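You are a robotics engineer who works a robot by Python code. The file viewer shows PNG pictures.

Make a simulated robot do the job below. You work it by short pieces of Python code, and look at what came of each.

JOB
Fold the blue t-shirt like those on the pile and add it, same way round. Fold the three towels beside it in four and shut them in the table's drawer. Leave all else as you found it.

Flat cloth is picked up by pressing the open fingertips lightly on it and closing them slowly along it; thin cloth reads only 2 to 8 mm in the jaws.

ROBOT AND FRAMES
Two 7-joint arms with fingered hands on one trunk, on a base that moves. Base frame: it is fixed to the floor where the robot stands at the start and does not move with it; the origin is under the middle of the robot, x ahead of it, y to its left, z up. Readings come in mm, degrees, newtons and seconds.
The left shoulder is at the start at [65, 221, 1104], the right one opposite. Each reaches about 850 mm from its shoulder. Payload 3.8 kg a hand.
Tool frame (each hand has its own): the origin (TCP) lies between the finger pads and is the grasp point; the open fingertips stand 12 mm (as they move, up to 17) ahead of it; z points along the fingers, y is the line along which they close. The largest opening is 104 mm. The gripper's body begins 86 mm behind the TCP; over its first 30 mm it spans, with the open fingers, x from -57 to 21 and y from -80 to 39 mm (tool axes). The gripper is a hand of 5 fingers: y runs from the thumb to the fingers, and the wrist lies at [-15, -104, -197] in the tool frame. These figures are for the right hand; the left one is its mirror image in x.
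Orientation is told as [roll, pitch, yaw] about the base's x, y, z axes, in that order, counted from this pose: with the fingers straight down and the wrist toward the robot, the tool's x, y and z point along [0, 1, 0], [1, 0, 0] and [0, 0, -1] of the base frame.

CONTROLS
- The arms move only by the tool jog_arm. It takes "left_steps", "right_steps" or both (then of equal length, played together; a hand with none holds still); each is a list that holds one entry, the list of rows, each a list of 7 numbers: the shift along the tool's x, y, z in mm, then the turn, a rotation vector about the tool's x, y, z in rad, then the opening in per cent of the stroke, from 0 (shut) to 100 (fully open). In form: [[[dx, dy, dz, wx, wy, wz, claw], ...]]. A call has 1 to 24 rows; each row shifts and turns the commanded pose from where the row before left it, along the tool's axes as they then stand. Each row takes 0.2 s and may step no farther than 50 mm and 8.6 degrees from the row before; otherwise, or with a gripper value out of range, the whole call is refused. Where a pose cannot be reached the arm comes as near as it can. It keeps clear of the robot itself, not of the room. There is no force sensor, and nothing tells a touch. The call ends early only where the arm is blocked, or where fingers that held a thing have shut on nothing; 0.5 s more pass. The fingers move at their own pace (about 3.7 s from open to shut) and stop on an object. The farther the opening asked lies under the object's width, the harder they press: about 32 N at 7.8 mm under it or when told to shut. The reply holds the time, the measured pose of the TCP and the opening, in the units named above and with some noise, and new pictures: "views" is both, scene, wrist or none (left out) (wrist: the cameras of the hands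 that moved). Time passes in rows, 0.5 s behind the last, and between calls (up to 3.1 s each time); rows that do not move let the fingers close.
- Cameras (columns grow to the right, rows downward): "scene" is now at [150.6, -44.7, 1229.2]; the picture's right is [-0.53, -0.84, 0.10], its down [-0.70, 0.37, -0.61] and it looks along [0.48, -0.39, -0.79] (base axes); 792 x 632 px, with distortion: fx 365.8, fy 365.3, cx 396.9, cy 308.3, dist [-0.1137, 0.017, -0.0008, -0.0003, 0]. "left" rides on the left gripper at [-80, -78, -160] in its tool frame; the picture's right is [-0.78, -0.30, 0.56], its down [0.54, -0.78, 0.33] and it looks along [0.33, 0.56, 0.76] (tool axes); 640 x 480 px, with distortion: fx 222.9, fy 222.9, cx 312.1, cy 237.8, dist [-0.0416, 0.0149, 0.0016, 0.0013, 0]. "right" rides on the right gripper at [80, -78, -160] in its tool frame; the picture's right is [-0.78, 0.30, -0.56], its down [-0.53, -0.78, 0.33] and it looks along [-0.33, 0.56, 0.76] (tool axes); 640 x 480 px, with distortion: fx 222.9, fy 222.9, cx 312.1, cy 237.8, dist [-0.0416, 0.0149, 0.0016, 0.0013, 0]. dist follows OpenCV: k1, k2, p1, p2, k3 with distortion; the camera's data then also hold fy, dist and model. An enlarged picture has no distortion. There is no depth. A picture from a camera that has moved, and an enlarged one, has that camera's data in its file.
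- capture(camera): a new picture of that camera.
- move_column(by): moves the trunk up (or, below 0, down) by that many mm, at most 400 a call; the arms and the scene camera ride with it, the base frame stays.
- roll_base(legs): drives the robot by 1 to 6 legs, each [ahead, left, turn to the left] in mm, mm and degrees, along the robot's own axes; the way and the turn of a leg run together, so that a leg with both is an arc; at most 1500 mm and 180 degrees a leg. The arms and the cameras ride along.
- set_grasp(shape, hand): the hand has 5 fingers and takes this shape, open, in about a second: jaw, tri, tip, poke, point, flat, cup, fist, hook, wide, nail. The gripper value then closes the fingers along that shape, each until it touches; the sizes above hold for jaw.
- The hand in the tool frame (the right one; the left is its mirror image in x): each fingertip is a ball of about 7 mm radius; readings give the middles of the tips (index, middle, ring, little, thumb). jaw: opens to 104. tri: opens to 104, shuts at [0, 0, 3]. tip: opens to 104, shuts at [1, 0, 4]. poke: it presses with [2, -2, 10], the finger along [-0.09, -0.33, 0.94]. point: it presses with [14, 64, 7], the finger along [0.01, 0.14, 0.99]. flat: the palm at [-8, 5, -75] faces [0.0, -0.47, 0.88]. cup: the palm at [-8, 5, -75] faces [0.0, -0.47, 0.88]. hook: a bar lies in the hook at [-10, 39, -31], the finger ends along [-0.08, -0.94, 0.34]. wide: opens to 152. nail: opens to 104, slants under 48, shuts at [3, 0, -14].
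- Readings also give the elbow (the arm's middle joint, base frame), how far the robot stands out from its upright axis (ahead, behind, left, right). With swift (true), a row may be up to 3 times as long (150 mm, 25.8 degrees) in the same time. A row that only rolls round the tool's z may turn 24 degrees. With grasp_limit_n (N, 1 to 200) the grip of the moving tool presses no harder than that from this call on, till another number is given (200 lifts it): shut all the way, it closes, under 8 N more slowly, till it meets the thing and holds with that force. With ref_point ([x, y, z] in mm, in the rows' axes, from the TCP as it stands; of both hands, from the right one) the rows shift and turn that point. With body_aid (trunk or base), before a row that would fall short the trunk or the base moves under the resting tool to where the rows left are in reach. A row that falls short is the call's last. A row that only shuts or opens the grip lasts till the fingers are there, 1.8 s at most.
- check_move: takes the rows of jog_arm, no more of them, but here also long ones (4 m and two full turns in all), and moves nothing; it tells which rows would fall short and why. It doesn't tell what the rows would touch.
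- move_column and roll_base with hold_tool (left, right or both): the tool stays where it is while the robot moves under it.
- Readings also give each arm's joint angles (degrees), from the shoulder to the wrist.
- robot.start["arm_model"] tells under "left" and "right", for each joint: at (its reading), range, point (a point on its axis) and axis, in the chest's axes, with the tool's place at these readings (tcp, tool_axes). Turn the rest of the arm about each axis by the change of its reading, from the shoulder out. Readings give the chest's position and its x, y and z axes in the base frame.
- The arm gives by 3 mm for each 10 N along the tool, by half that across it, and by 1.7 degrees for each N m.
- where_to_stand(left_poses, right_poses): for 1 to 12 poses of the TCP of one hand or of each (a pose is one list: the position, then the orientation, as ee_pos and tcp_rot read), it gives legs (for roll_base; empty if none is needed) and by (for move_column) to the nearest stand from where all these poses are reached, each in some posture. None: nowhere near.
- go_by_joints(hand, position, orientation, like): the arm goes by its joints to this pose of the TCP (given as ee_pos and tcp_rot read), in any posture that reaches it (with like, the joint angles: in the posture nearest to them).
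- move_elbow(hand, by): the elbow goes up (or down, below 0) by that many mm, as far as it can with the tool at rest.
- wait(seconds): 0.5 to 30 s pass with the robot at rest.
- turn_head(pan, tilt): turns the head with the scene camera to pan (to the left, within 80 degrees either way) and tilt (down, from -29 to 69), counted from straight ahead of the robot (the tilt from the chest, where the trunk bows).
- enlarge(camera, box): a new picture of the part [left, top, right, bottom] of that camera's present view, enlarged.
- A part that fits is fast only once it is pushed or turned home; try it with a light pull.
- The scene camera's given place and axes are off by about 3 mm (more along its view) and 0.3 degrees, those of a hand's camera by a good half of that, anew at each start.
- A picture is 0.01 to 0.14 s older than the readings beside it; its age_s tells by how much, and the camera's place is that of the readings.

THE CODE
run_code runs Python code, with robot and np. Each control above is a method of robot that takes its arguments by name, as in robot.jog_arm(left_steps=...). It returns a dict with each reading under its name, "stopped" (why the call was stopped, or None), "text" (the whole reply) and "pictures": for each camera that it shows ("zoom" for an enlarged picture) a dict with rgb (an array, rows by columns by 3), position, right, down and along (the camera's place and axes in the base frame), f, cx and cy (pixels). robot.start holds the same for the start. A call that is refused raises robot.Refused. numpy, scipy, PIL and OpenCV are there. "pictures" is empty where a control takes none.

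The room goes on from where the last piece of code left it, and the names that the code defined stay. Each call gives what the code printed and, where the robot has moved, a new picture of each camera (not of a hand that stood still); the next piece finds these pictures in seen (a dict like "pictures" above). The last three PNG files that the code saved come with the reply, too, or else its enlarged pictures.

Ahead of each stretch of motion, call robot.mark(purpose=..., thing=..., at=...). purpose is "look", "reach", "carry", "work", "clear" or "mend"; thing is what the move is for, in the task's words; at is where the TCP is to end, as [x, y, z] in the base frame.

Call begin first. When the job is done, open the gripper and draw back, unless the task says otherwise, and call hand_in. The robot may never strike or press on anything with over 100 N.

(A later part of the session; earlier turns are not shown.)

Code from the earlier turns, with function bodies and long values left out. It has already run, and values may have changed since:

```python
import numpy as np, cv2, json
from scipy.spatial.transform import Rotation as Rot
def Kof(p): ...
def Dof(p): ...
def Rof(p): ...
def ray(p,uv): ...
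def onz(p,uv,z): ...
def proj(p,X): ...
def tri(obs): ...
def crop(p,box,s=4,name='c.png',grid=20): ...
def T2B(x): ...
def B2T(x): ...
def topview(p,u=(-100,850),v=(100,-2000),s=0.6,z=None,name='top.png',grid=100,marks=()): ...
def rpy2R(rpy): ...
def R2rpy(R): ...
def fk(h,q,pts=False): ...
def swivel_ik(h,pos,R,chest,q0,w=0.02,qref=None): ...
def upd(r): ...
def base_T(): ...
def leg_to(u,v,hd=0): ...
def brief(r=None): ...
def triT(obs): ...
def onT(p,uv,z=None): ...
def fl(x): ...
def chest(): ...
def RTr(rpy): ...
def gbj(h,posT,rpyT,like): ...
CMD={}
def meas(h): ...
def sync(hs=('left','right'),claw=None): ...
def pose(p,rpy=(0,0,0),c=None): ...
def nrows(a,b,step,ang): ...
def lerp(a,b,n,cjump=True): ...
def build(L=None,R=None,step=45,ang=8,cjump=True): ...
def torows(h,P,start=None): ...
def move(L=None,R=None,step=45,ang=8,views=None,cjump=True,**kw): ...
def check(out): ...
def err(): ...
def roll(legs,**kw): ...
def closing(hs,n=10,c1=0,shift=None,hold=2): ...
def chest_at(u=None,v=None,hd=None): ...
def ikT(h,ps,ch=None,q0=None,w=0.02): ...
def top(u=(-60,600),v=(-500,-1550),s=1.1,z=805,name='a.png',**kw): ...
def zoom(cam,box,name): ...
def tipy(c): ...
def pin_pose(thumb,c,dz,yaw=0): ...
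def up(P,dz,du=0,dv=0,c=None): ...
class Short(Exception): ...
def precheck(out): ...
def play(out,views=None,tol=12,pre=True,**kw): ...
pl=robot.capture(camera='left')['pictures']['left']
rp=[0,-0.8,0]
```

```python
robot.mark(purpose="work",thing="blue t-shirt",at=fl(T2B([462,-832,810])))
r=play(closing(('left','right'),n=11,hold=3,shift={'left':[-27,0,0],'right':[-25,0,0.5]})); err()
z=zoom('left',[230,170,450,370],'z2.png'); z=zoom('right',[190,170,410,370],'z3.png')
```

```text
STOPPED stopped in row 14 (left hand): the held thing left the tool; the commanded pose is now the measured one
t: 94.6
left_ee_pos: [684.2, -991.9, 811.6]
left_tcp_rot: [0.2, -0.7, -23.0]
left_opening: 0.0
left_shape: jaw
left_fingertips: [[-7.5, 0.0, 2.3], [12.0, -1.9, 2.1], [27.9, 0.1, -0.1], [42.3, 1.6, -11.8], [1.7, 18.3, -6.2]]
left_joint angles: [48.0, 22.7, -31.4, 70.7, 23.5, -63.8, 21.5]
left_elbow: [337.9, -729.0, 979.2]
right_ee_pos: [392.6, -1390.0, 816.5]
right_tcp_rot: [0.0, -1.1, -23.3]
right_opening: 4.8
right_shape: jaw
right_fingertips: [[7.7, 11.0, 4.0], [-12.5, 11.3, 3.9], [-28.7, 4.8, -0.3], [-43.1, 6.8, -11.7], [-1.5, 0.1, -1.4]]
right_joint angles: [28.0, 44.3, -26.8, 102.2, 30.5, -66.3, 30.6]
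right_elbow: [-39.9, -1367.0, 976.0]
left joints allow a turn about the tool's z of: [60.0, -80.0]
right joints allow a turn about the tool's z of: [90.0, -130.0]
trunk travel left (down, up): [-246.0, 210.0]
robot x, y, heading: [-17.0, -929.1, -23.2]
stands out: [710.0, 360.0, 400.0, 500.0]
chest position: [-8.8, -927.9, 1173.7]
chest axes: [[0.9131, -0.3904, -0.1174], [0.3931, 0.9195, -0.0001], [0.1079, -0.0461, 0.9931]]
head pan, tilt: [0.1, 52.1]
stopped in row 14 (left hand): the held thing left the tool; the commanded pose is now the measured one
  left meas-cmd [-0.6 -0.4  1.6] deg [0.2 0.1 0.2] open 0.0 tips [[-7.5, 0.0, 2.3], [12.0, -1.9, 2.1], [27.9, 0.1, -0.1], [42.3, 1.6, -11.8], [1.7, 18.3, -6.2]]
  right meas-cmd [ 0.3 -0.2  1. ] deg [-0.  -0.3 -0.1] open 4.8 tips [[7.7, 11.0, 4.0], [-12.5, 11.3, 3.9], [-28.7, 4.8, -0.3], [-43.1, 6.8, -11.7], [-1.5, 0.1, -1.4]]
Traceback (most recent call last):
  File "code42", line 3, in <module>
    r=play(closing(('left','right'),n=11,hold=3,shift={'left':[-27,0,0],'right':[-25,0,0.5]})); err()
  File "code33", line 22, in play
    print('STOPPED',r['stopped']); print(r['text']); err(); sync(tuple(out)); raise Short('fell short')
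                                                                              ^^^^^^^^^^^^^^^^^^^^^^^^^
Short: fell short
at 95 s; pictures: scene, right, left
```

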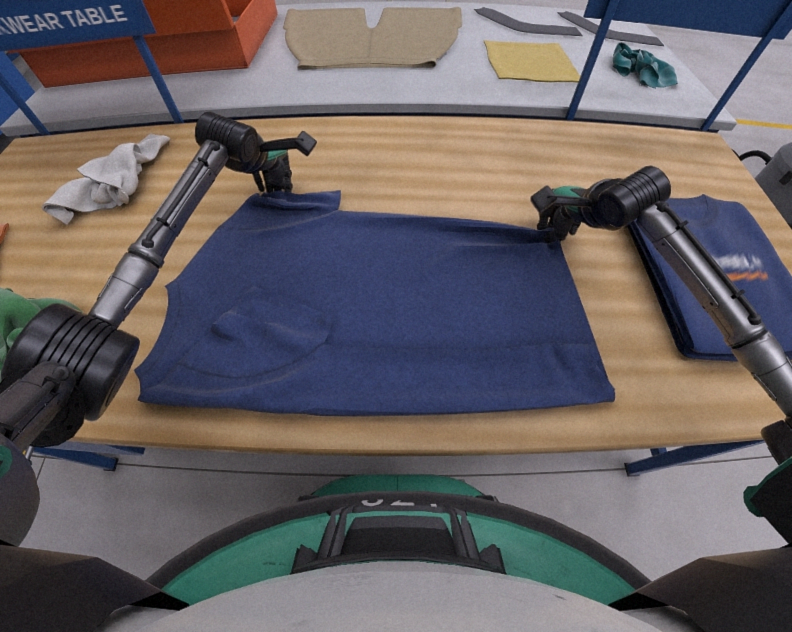

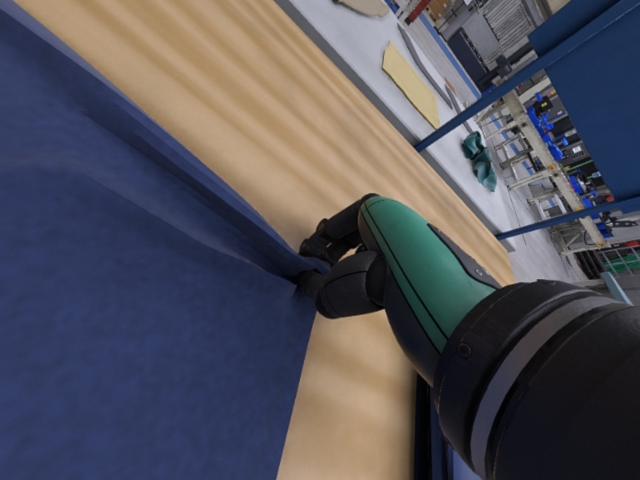

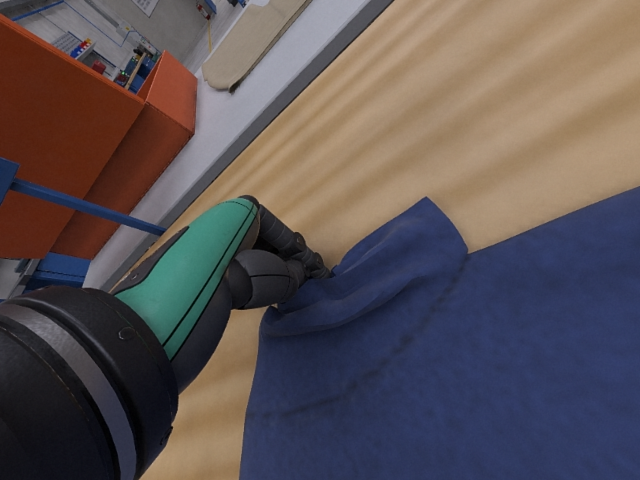

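```python
robot.mark(purpose="mend",thing="blue t-shirt",at=fl(T2B([462,-832,850])))
CMD['left']=(CMD['left'][0],CMD['left'][1],0.); CMD['right']=(CMD['right'][0],CMD['right'][1],0.)
o=build(L=[pose([470,-832,848],rp,c=0),pose([462,-832,850],rp,c=55)],R=[up(CMD['right'],4),up(CMD['right'],4)],step=[12,1.1])
r=play(o,grasp_limit_n=10); err()
pl=robot.capture(camera='left')['pictures']['left']
z=zoom('left',[230,170,500,370],'z2.png'); Zs=zoom('scene',[225,150,365,255],'z3.png'); Zl=z
```

```text
left meas-cmd [0.1 0.3 0.4] deg [0.2 0.1 0.2] open 57.5 tips [[-7.3, 35.7, 3.7], [10.6, 35.8, 4.0], [28.2, 36.0, 1.5], [42.0, 38.1, -12.7], [-0.1, -37.6, 3.0]]
  right meas-cmd [-0.   0.3  0.3] deg [-0.  0.  0.] open 1.7 tips [[7.2, 10.9, 4.9], [-10.3, 12.4, 5.5], [-28.3, 4.7, 0.9], [-43.4, 5.2, -12.1], [-2.6, -1.4, 0.4]]
at 97 s; pictures: scene, right, left, z2.png, z3.png
```

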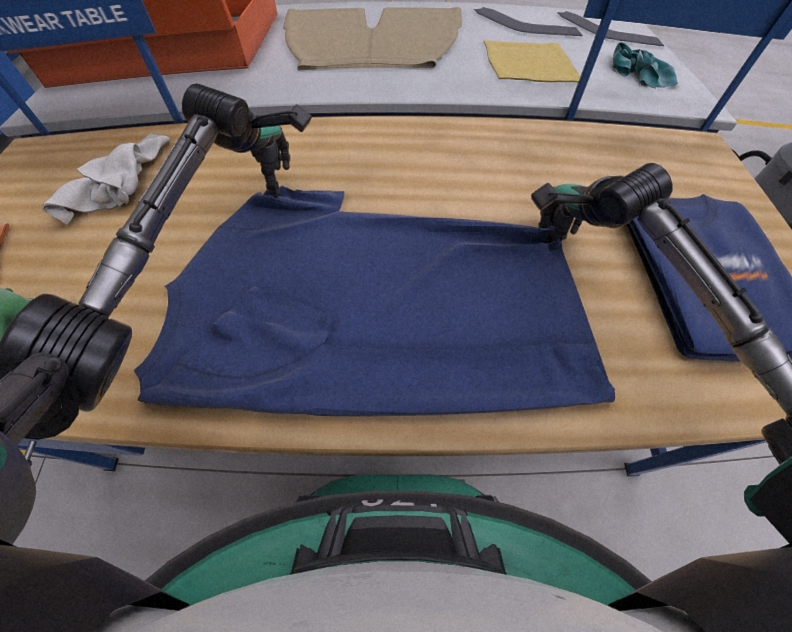

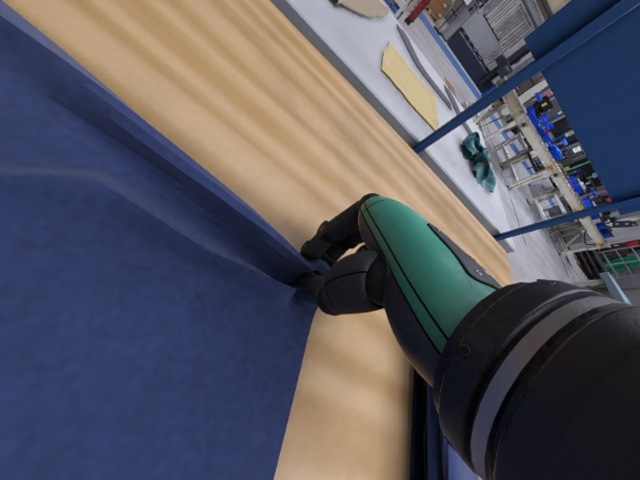

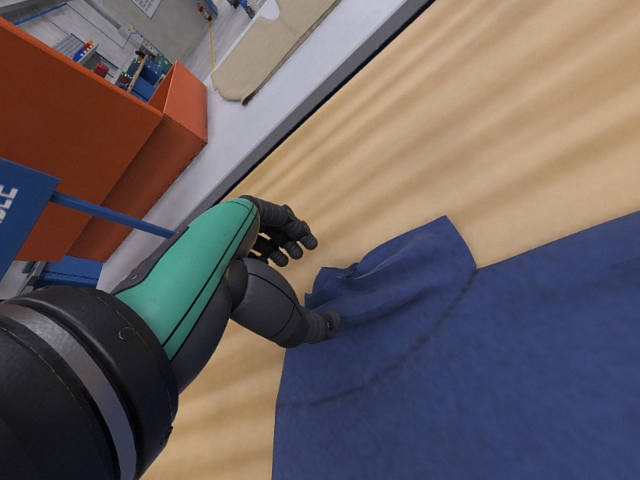

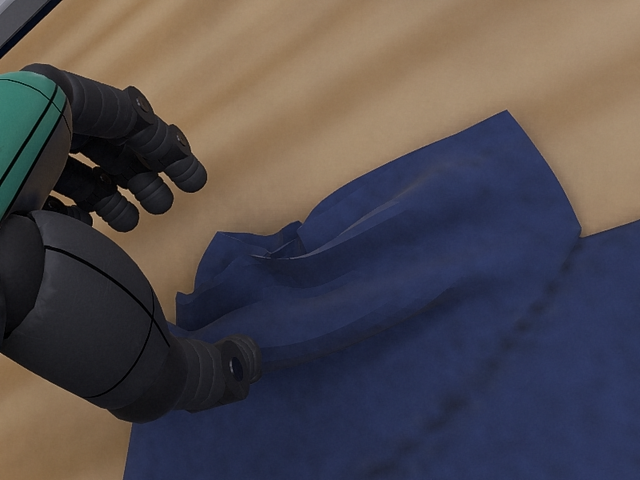

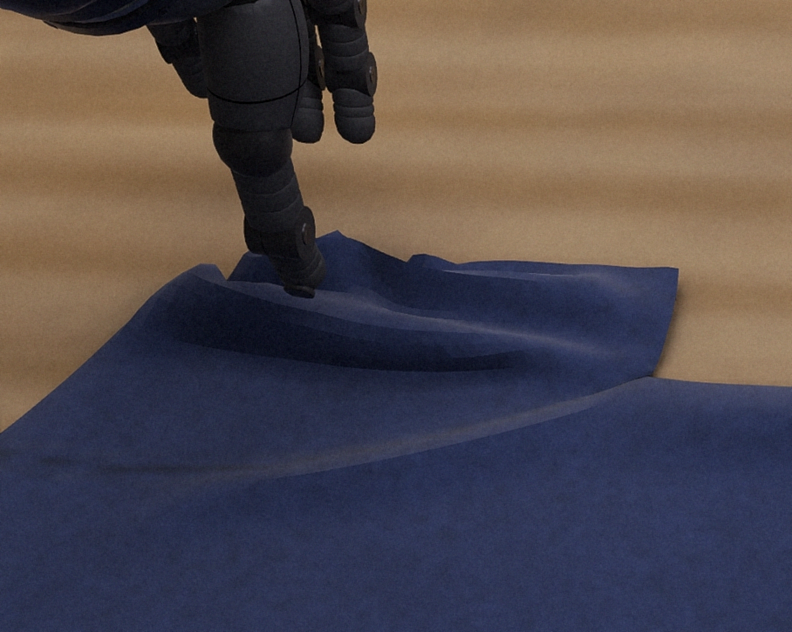

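```python
print('tip',triT([(Zs,(337,232)),(Zl,(217,233))]))
print('notch',triT([(Zs,(412,256)),(Zl,(300,222))]))
print('cuff low',triT([(Zs,(678,268)),(Zl,(507,110))]))
print('armpit',triT([(Zs,(652,376)),(Zl,(581,237))]))
print('top edge bump',triT([(Zs,(245,253)),(Zl,(177,292))]))
for uv in ((300,350),(330,370),(330,290),(390,310)):
    print(uv,onT(Zs,uv,805),onT(Zs,uv,822))
p=top()
```

```text
tip (array([ 493. , -819. ,  806.9]), array([1., 1.]))
notch (array([ 471.9, -855.6,  814.7]), array([5.2, 5.2]))
cuff low (array([ 469.5, -945.4,  812.6]), array([1.5, 1.5]))
armpit (array([ 422.4, -938.9,  805.9]), array([0.9, 0.9]))
top edge bump (array([ 475.4, -791. ,  811.9]), array([1.5, 1.5]))
(300, 350) [ 435.2 -814.3  805. ] [ 417.  -822.4  822. ]
(330, 370) [ 425.5 -826.4  805. ] [ 407.6 -834.1  822. ]
(330, 290) [ 465.3 -819.6  805. ] [ 446.1 -827.6  822. ]
(390, 310) [ 455.2 -842.5  805. ] [ 436.3 -849.7  822. ]
at 97 s; pictures: a.png
```

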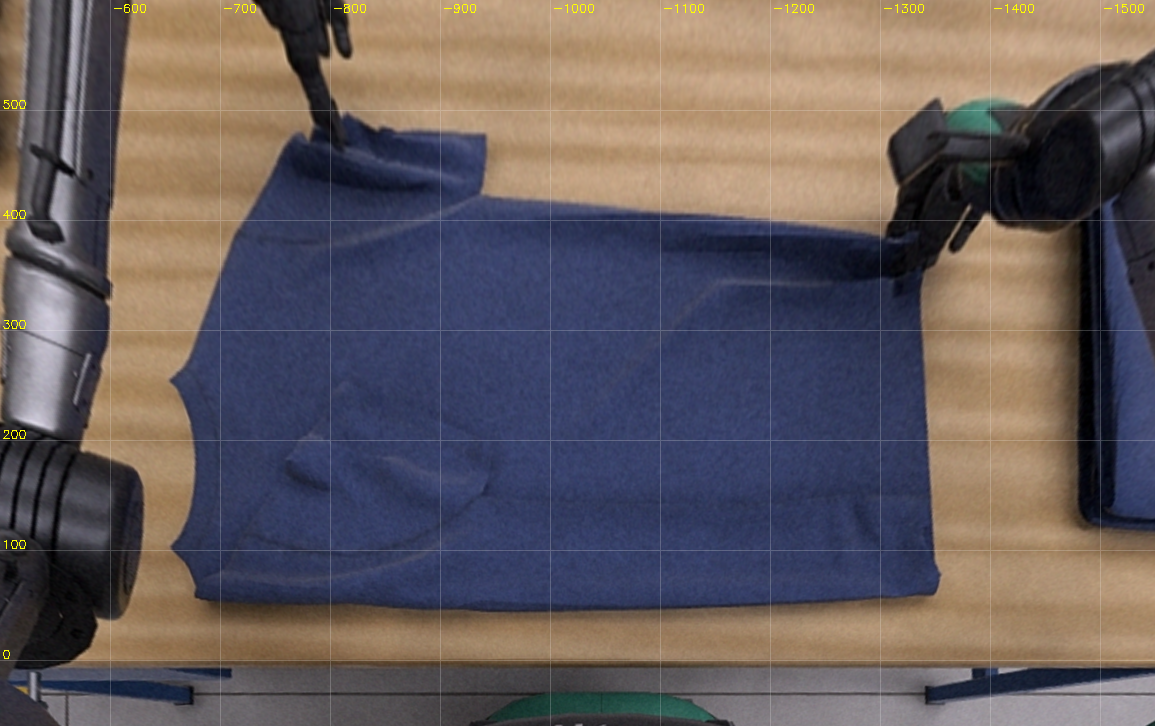

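```python
robot.mark(purpose="mend",thing="blue t-shirt",at=fl(T2B([472,-822,810])))
r=move(L=[pose([473,-822,838],rp,c=34),pose([473,-822,810],rp)],step=[4,7]); err()
r=play(closing(('left',),n=8,hold=3,shift={'left':[-8,0,0]}),grasp_limit_n=10); err()
z=zoom('left',[230,170,500,370],'z2.png'); z=zoom('scene',[225,150,365,255],'z3.png')
```

```text
left meas-cmd [ 0.8 -0.1  3. ] deg [0.1 0.  0.2] open 37.1 tips [[-6.1, 22.8, 4.1], [10.9, 24.8, 4.6], [28.0, 26.0, 1.2], [41.8, 26.5, -12.3], [0.0, -25.3, 3.2]]
  right meas-cmd [-0.5  0.1  0.6] deg [-0.  0.  0.] open 1.7 tips [[7.2, 10.9, 4.9], [-10.3, 12.4, 5.5], [-28.3, 4.7, 0.9], [-43.4, 5.2, -12.1], [-2.6, -1.4, 0.4]]
  left meas-cmd [0.3 0.  1.3] deg [0.2 0.1 0.2] open 10.9 tips [[-6.5, 10.3, 2.9], [10.7, 10.5, 2.6], [28.2, 7.0, 0.8], [43.0, 9.5, -12.4], [-1.1, -4.8, -0.3]]
  right meas-cmd [-0.3  0.2  0. ] deg [-0.  0.  0.] open 1.7 tips [[7.2, 10.9, 4.9], [-10.3, 12.4, 5.5], [-28.3, 4.7, 0.9], [-43.4, 5.2, -12.1], [-2.6, -1.4, 0.4]]
at 102 s; pictures: scene, left, z2.png, z3.png
```

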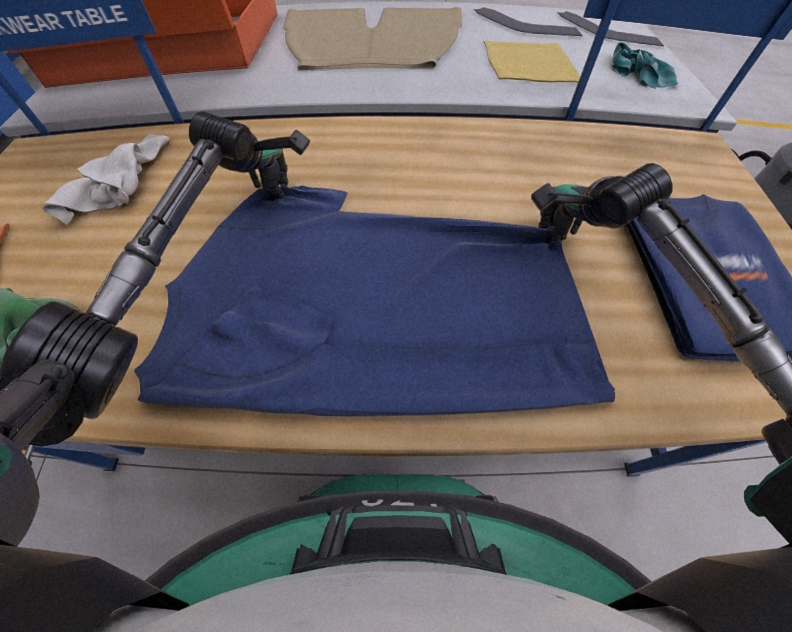

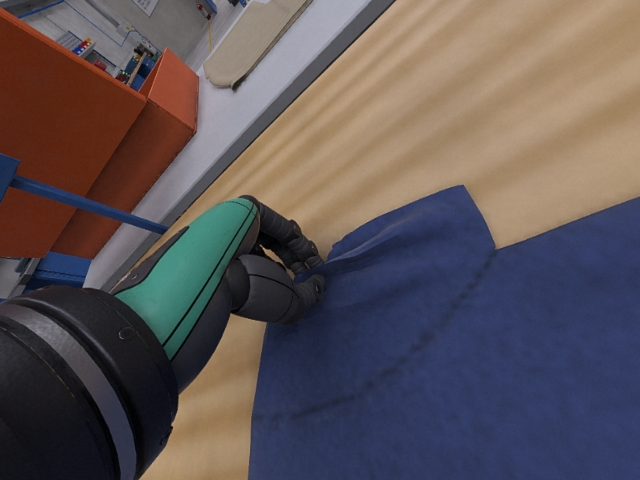

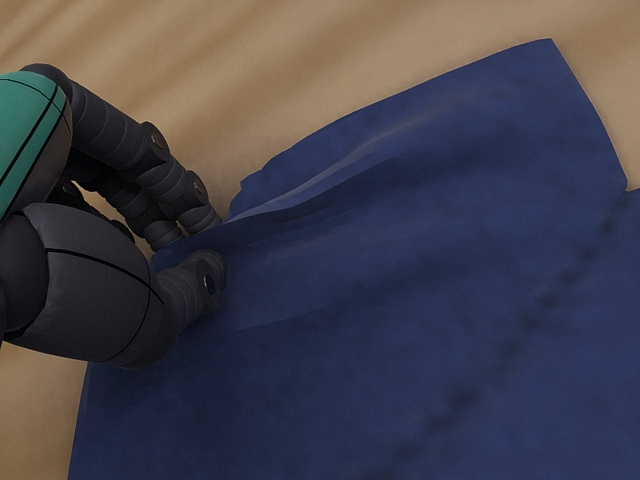

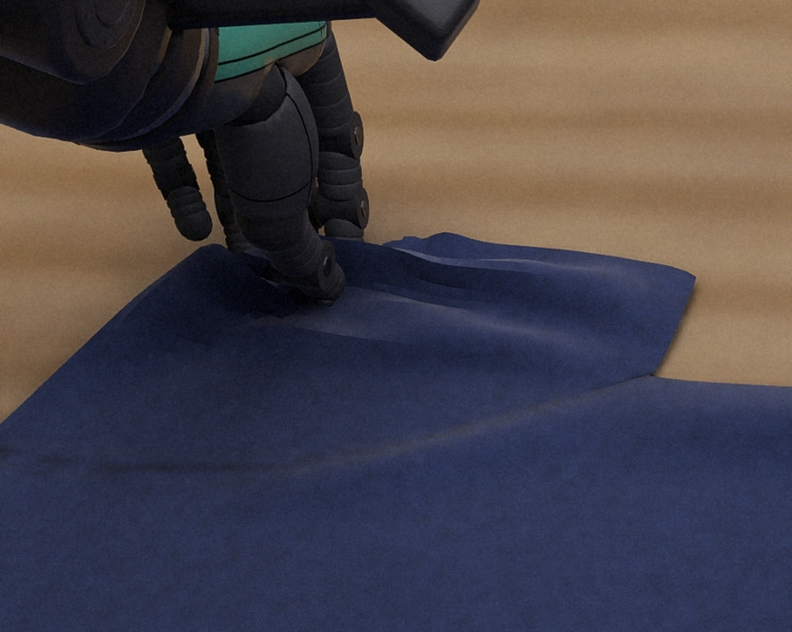

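```python
robot.mark(purpose="work",thing="blue t-shirt",at=fl(T2B([205,-822,845])))
L=[pose([462,-822,840],[0,-3,0]),pose([440,-822,885],[0,-7,0]),pose([395,-820,918],[0,-12,0]),pose([330,-818,922],[0,-17,0]),pose([262,-820,895],[0,-21,0]),pose([205,-822,845],[0,-24,0])]
R=[pose([349,-1313,835],[0,-3,0]),pose([345,-1314,850],[0,-7,0]),pose([337,-1315,860],[0,-12,0]),pose([325,-1316,862],[0,-17,0]),pose([312,-1316,855],[0,-21,0]),pose([302,-1314,838],[0,-24,0])]
print([round(np.linalg.norm(a[0]-b[0])) for a,b in zip(L,R)])
r=move(L=L,R=R,step=[12,20,22,22,22,20],ang=6); err()
p=top()
```

```text
[504, 502, 502, 502, 500, 502]
  left meas-cmd [0.4 0.5 0.2] deg [-0.3  0.1  0.1] open 6.1 tips [[-5.5, 9.8, 3.6], [10.8, 8.2, 3.2], [26.9, 4.9, 1.7], [41.7, 6.9, -11.8], [-0.4, -5.1, 1.5]]
  right meas-cmd [-0.5  0.  -0.4] deg [-0.  -0.1 -0.1] open 1.7 tips [[7.2, 10.9, 4.9], [-10.3, 12.4, 5.5], [-28.3, 4.7, 0.9], [-43.4, 5.2, -12.1], [-2.6, -1.4, 0.4]]
at 107 s; pictures: scene, right, left, a.png
```

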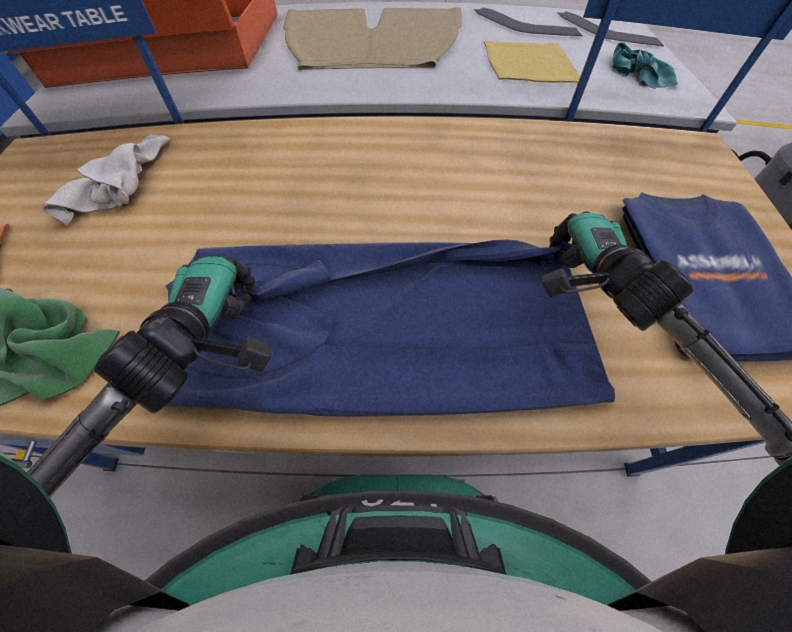

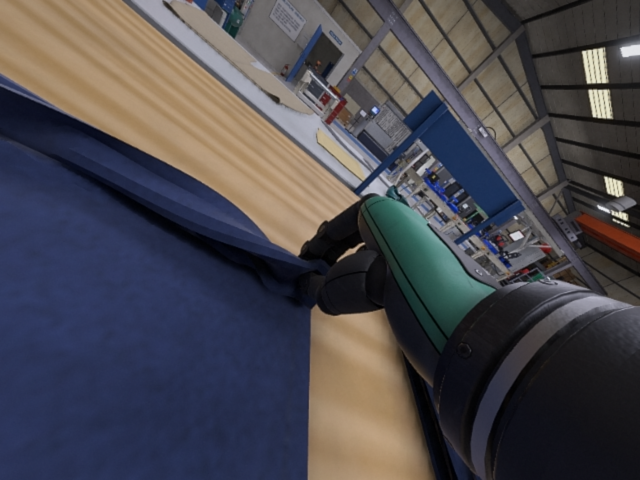

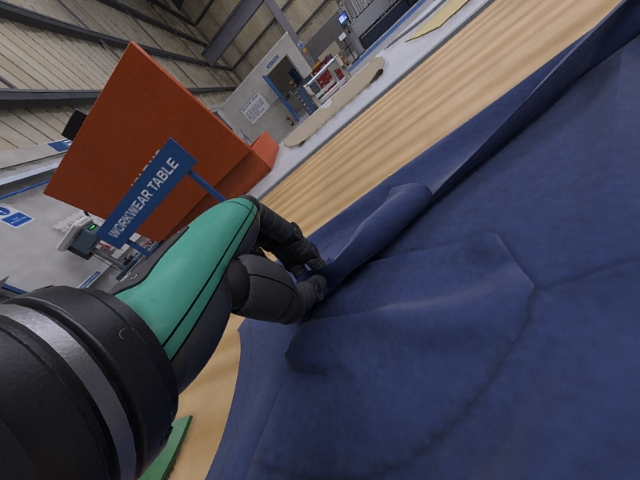

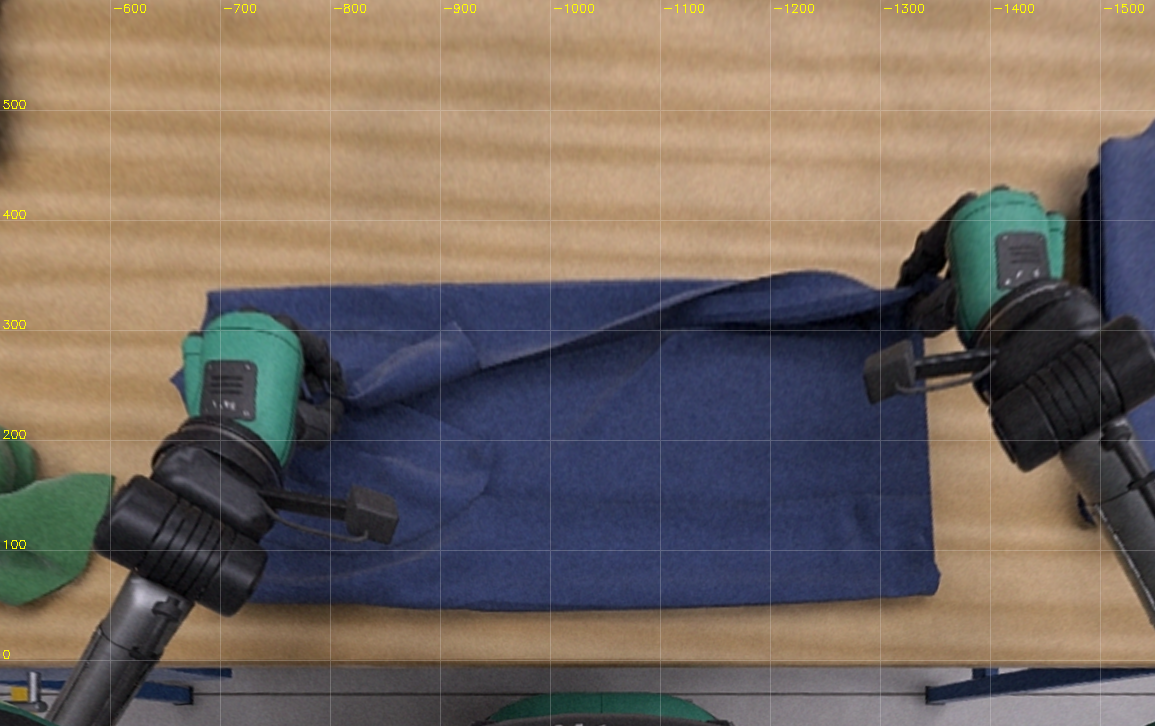

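```python
robot.mark(purpose="work",thing="blue t-shirt",at=fl(T2B([180,-823,834])))
r=move(L=[pose([180,-823,834],[0,-25,0])],R=[pose([274,-1318,836],[0,-28,0])],step=10,ang=6); err()
p=top(); z=zoom('scene',[400,200,600,320],'z3.png')
```

```text
left meas-cmd [ 0.3  0.4 -0.1] deg [-0.2 -0.2  0.2] open 6.1 tips [[-5.5, 9.8, 3.6], [10.8, 8.2, 3.2], [26.9, 4.9, 1.7], [41.7, 6.9, -11.8], [-0.4, -5.1, 1.5]]
  right meas-cmd [-0.2  0.1  0.3] deg [-0.1  0.  -0. ] open 1.7 tips [[7.2, 10.9, 4.9], [-10.3, 12.4, 5.5], [-28.3, 4.7, 0.9], [-43.4, 5.2, -12.1], [-2.6, -1.4, 0.4]]
at 109 s; pictures: scene, right, left, a.png, z3.png
```

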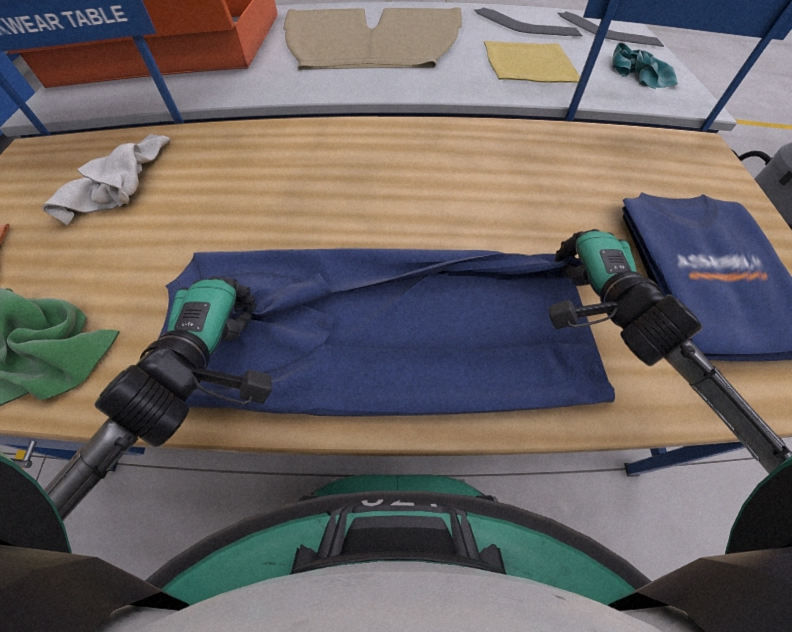

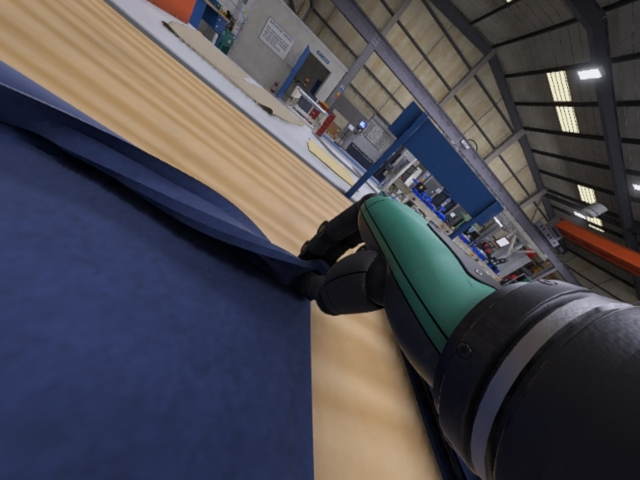

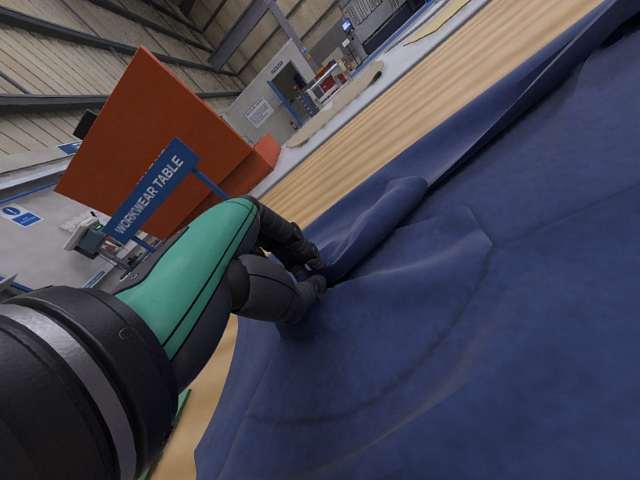

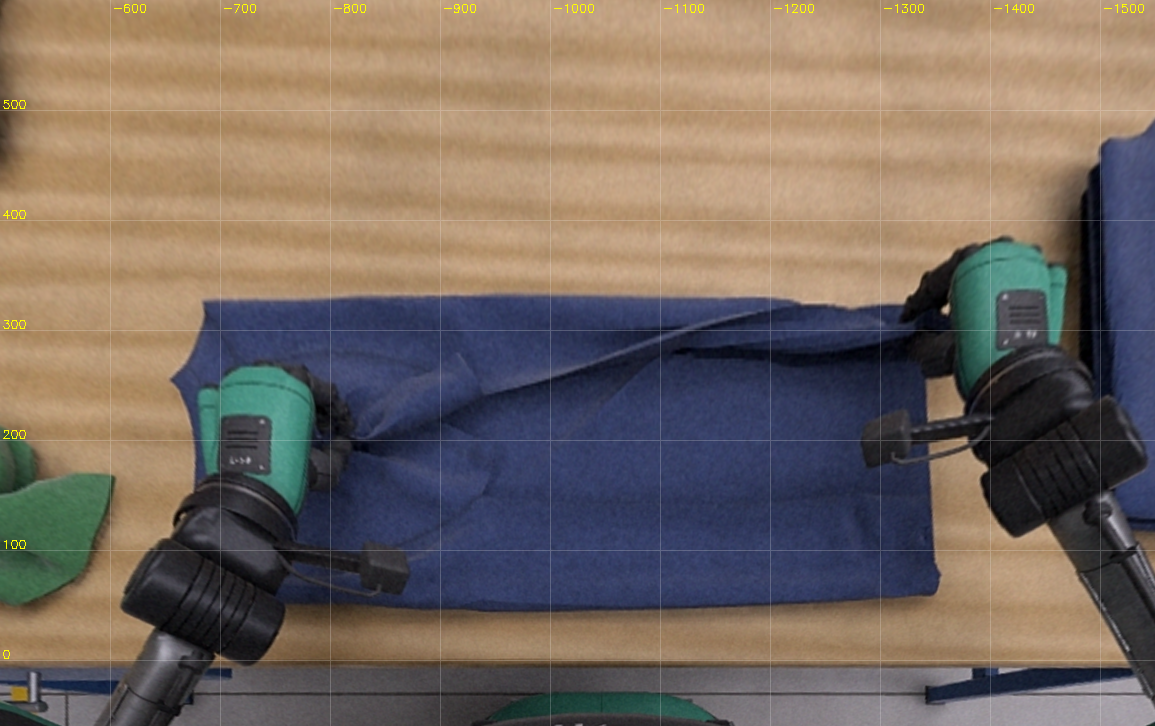

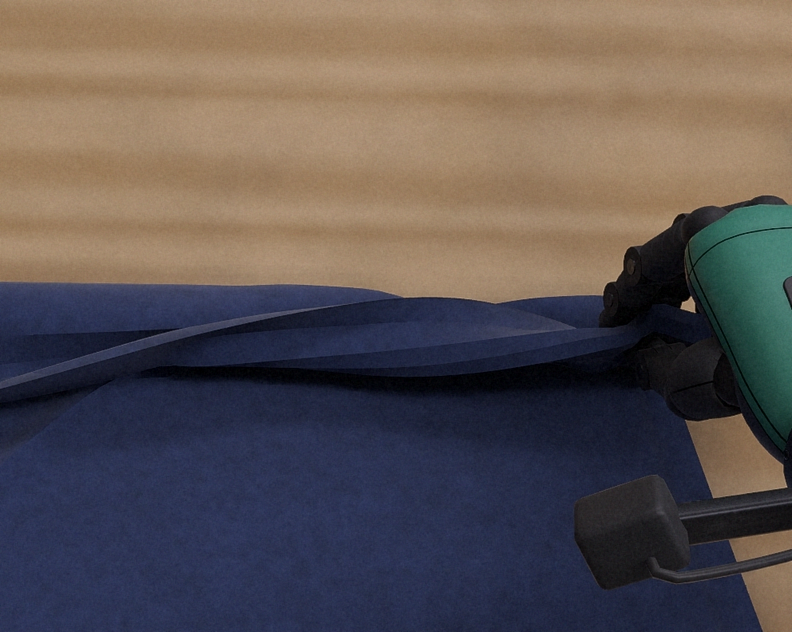

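```python
def fing_pose(f,c,pit,yaw=0):
    R=Rot.from_euler('z',yaw,degrees=True).as_matrix()@rpy2R([0,pit,0])
    return (np.array(f,float)-R@[0,max(tipy(c),9),4],R,c)
robot.mark(purpose="clear",thing="blue t-shirt",at=fl(T2B([75,-825,870])))
L=[fing_pose([191,-825,834],22,-8),fing_pose([186,-828,825],40,10),fing_pose([150,-830,822],40,16),fing_pose([95,-830,822],40,22),fing_pose([90,-830,865],40,28)]
R=[fing_pose([287,-1314,836],22,-10),fing_pose([283,-1308,826],40,10),fing_pose([250,-1304,822],40,14),fing_pose([190,-1304,822],40,16),fing_pose([180,-1304,870],40,16)]
o=build(L=L,R=R,step=[6,6,11,12,18],ang=5,cjump=False); print(len(o['left']))
r=play(o); err()
p=top()
```

```text
20
left hand would fall short: row 16, 17 (row 16: joint 4 at its end (1 is at the shoulder); short by 12.0 mm and 1.0 degrees; the last pose is in reach with the trunk moved by 50.0 mm; with body_aid the robot looks for a place from which the rows are in reach)
left fingertips at the last pose, as now bent (base frame): [[327.0, -842.0, 874.0], [333.0, -826.0, 875.0], [338.0, -810.0, 878.0], [351.0, -800.0, 889.0], [318.0, -833.0, 883.0]]
right fingertips at the last pose, as now bent (base frame): [[227.0, -1301.0, 874.0], [221.0, -1318.0, 874.0], [208.0, -1331.0, 880.0], [207.0, -1346.0, 892.0], [214.0, -1306.0, 881.0]]
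Traceback (most recent call last):
  File "code48", line 9, in <module>
    r=play(o); err()
  File "code33", line 11, in play
    if not ok: print(t); raise Short('precheck')
                         ^^^^^^^^^^^^^^^^^^^^^^^
Short: precheck
at 109 s; pictures: scene
```

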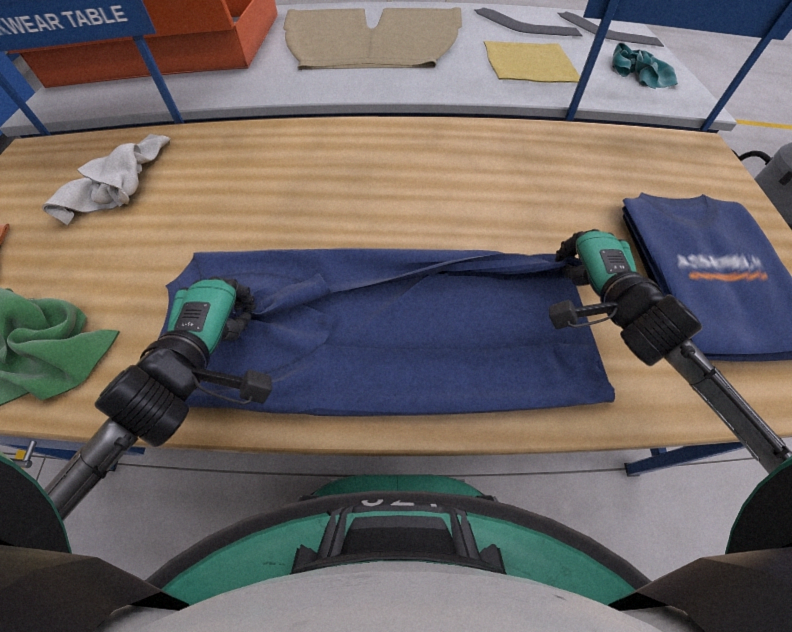

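```python
L=[fing_pose([191,-825,834],22,-8),fing_pose([186,-828,825],40,12),fing_pose([150,-830,822],40,24),fing_pose([100,-830,822],40,37),fing_pose([100,-830,865],40,45)]
o=build(L=L,R=R,step=[6,6,11,12,18],ang=5,cjump=False); print(len(o['left']))
r=play(o); err()
p=top()
```

```text
21
  left meas-cmd [0.3 0.5 0. ] deg [ 0.1 -0.4 -0.1] open 39.1 tips [[-5.5, 27.8, 4.1], [11.8, 28.1, 3.8], [27.6, 28.0, 1.2], [43.2, 29.8, -11.8], [-0.4, -28.1, 3.3]]
  right meas-cmd [-0.2  1.1  0.2] deg [-0.2  0.   0.1] open 39.4 tips [[6.4, 28.1, 3.5], [-10.5, 28.2, 4.6], [-27.8, 27.9, 1.1], [-43.7, 29.6, -11.9], [0.2, -27.7, 3.3]]
at 113 s; pictures: scene, right, left, a.png
```

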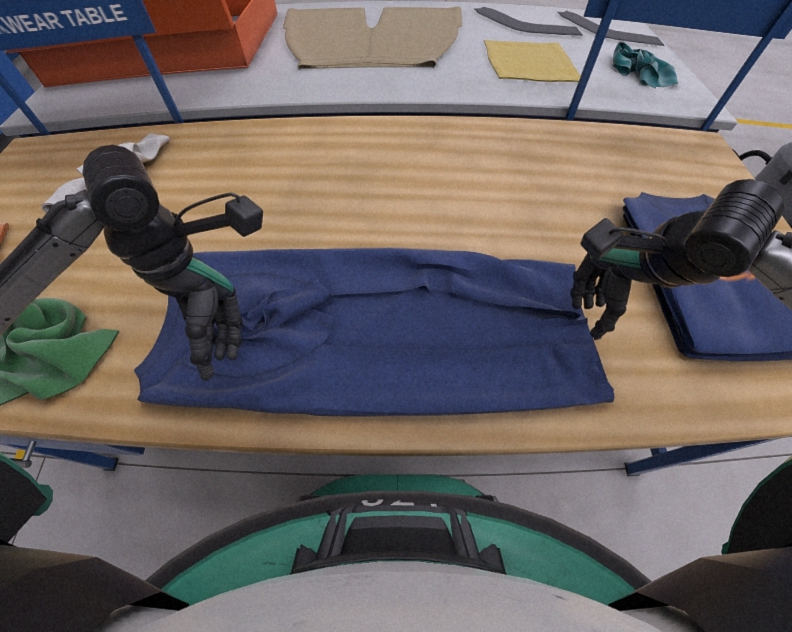

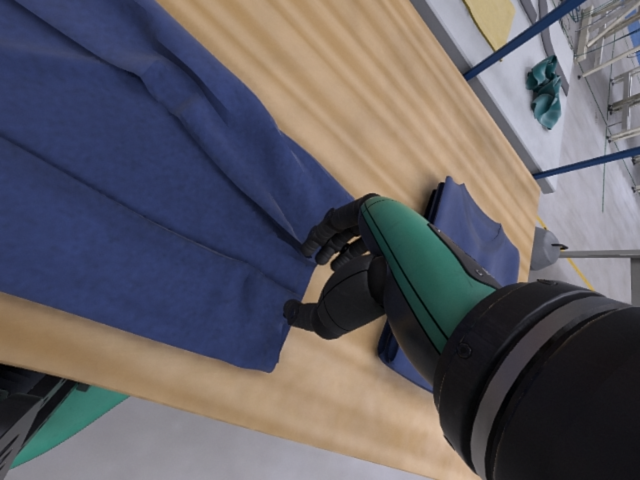

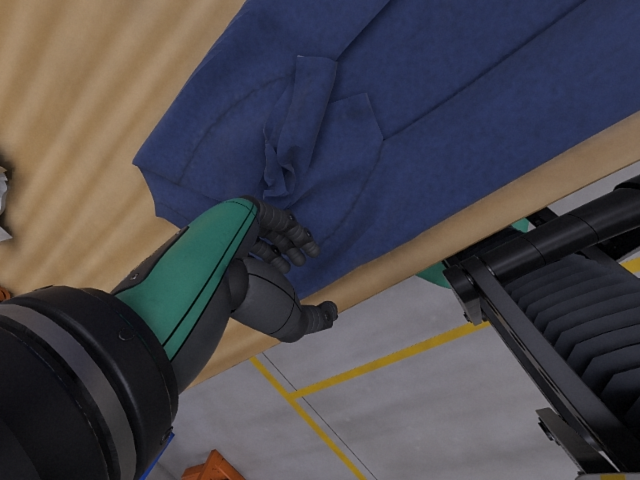

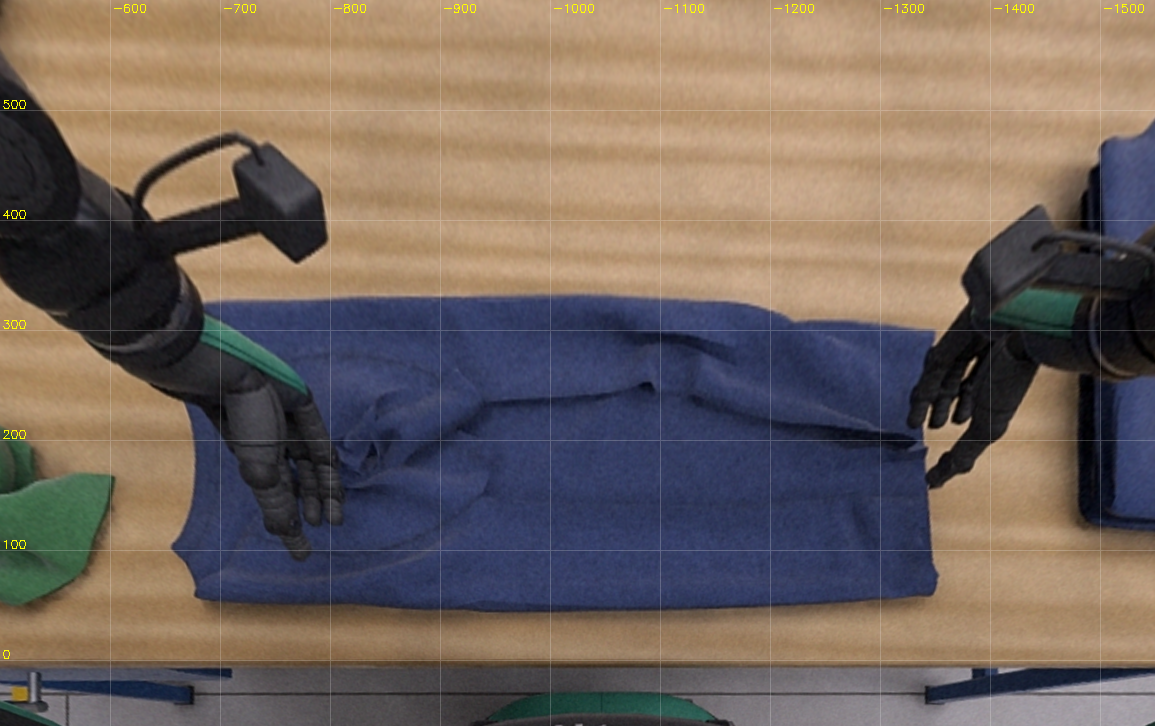

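```python
S8=dict(seen)
Za=zoom('scene',[215,245,355,360],'z1.png'); Zb=zoom('left',[190,30,410,220],'z2.png'); Zc=zoom('scene',[380,230,620,420],'z3.png')
```

```text
at 113 s; pictures: z1.png, z2.png, z3.png
```

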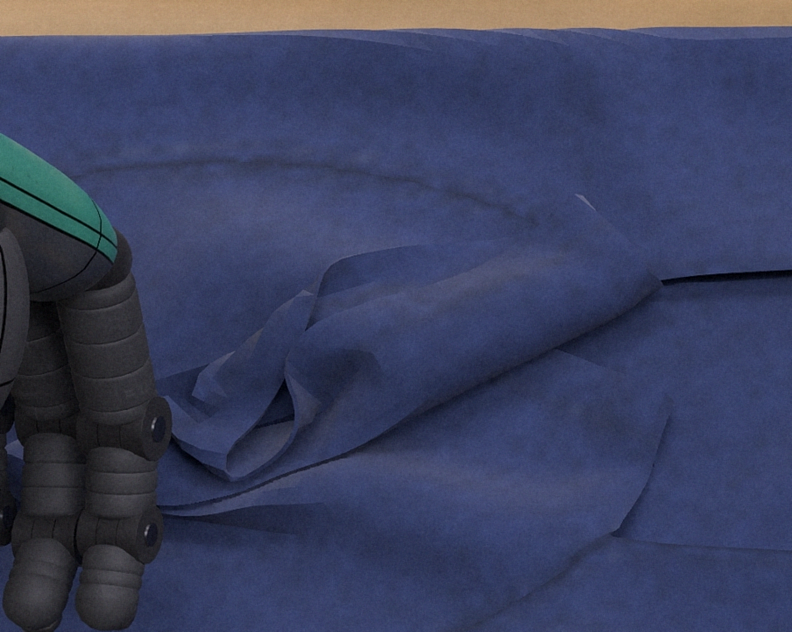

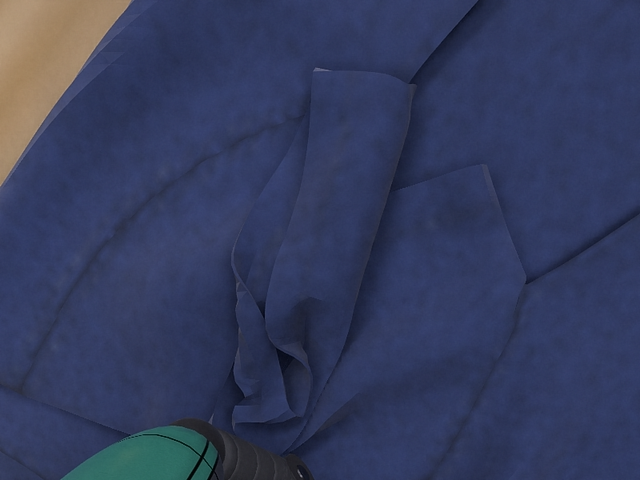

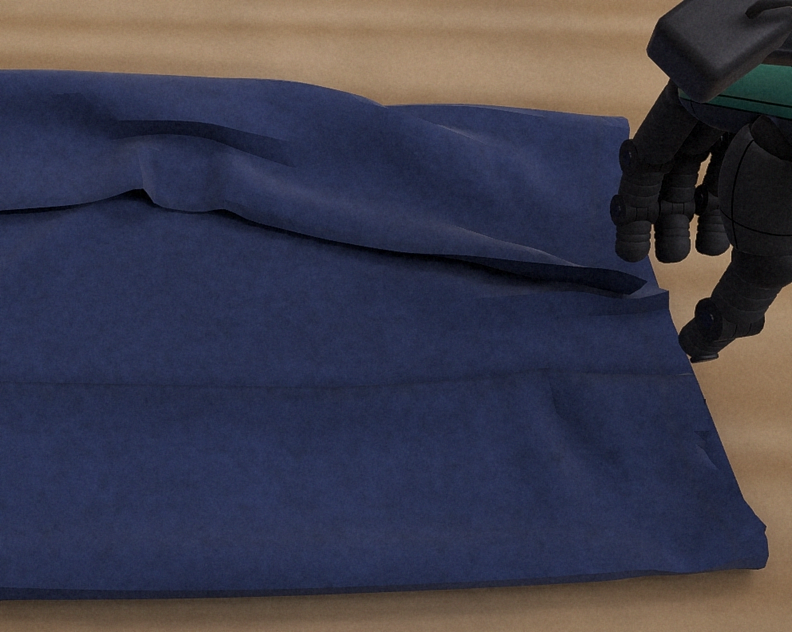

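```python
for n,a,b in (('cuff corner',(578,194),(315,68)),('armpit',(661,282),(413,84)),('tip',(228,478),(295,419)),('bump',(330,262),(233,258)),('near cuff',(670,398),(487,164)),('near armpit',(615,536),(526,283)),('curl',(287,372),(270,342))):
    print(n,triT([(Za,a),(Zb,b)]))
print('hem near',triT([(S8['scene'],(614,401)),(S8['right'],(271,372))]))
print('shoulder far',triT([(S8['scene'],(194,253)),(S8['left'],(132,163))]))
def chest_hd(u,v,hd,dz=0):
    c,Rc=chest_at(u,v,hd); return c,Rc
# half fold candidates
for (ub,vb,hd,pl_,pr_) in ((-250,-1180,0,pose([272,-1318,817],[0,0,-50]),pose([88,-1322,821],[0,0,35])),
                        (-280,-1030,-25,pose([272,-1315,817],[0,0,-90]),pose([88,-1320,821],[0,0,-90])),
                        (-300,-560,-25,pose([275,-700,835],[0,-20,-90]),pose([88,-700,835],[0,-20,-90])),
                        (-300,-560,-25,pose([290,-700,820],[0,0,-90]),pose([88,-700,825],[0,0,-90]))):
    ch=chest_at(ub,vb,hd); print(ub,vb,hd)
    ikT('left',[pl_],ch,[45,45,-45,95,30,-60,20]); ikT('right',[pr_],ch,[20,50,-40,110,10,-70,80])
```

```text
cuff corner (array([ 248.6, -921.5,  827.9]), array([0.4, 0.4]))
armpit (array([ 224.9, -946.3,  817.7]), array([0.4, 0.4]))
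tip (array([ 158.9, -835.1,  821.2]), array([1.1, 1.1]))
bump (array([ 220. , -857.6,  835.2]), array([0.8, 0.8]))
near cuff (array([ 186.7, -952.4,  817.3]), array([0.4, 0.4]))
near armpit (array([ 143.6, -941.5,  818.1]), array([0., 0.]))
curl (array([ 189.7, -847.3,  825.4]), array([0.2, 0.2]))
hem near (array([   58.4, -1347.3,   808.7]), array([0.4, 0.4]))
shoulder far (array([ 307.2, -701.2,  824.5]), array([0.1, 0.1]))
-250 -1180 0
left [  272. -1318.   817.] [  0.   0. -50.] q [ 54.   3. -60.  76.  37. -63.   8.] err 0 0 elb [  22. -964.  981.]
right [   88. -1322.   821.] [ 0.  0. 35.] q [ 20.  74. -48. 142.  33. -52.  36.] err 0 0 elb [ -159. -1671.  1074.]
-280 -1030 -25
left [  272. -1315.   817.] [  0.   0. -90.] q [ 61.   4. -44.  51.  59. -64. -39.] err 0 0 elb [  84. -951. 1016.]
right [   88. -1320.   821.] [  0.   0. -90.] q [  73.   28.  -90.  104.   43. -113.  138.] err 0 0 elb [ -150. -1454.  1062.]
-300 -560 -25
left [ 275. -700.  835.] [  0. -20. -90.] q [ 38.  28. -26.  80.  81. -62. -56.] err 0 0 elb [  35. -327.  958.]
right [  88. -700.  835.] [  0. -20. -90.] q [  96.  -18. -122.   78.   78. -113.  160.] err 0 0 elb [ -56. -788. 1150.]
-300 -560 -25
left [ 290. -700.  820.] [  0.   0. -90.] q [ 52.  26. -40.  71.  69. -70. -44.] err 0 0 elb [  73. -362.  995.]
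right [  88. -700.  825.] [  0.   0. -90.] q [  82.    2. -101.   90.   60. -113.  154.] err 0 0 elb [ -84. -877. 1091.]
at 113 s; pictures: none, as the robot has not moved
```

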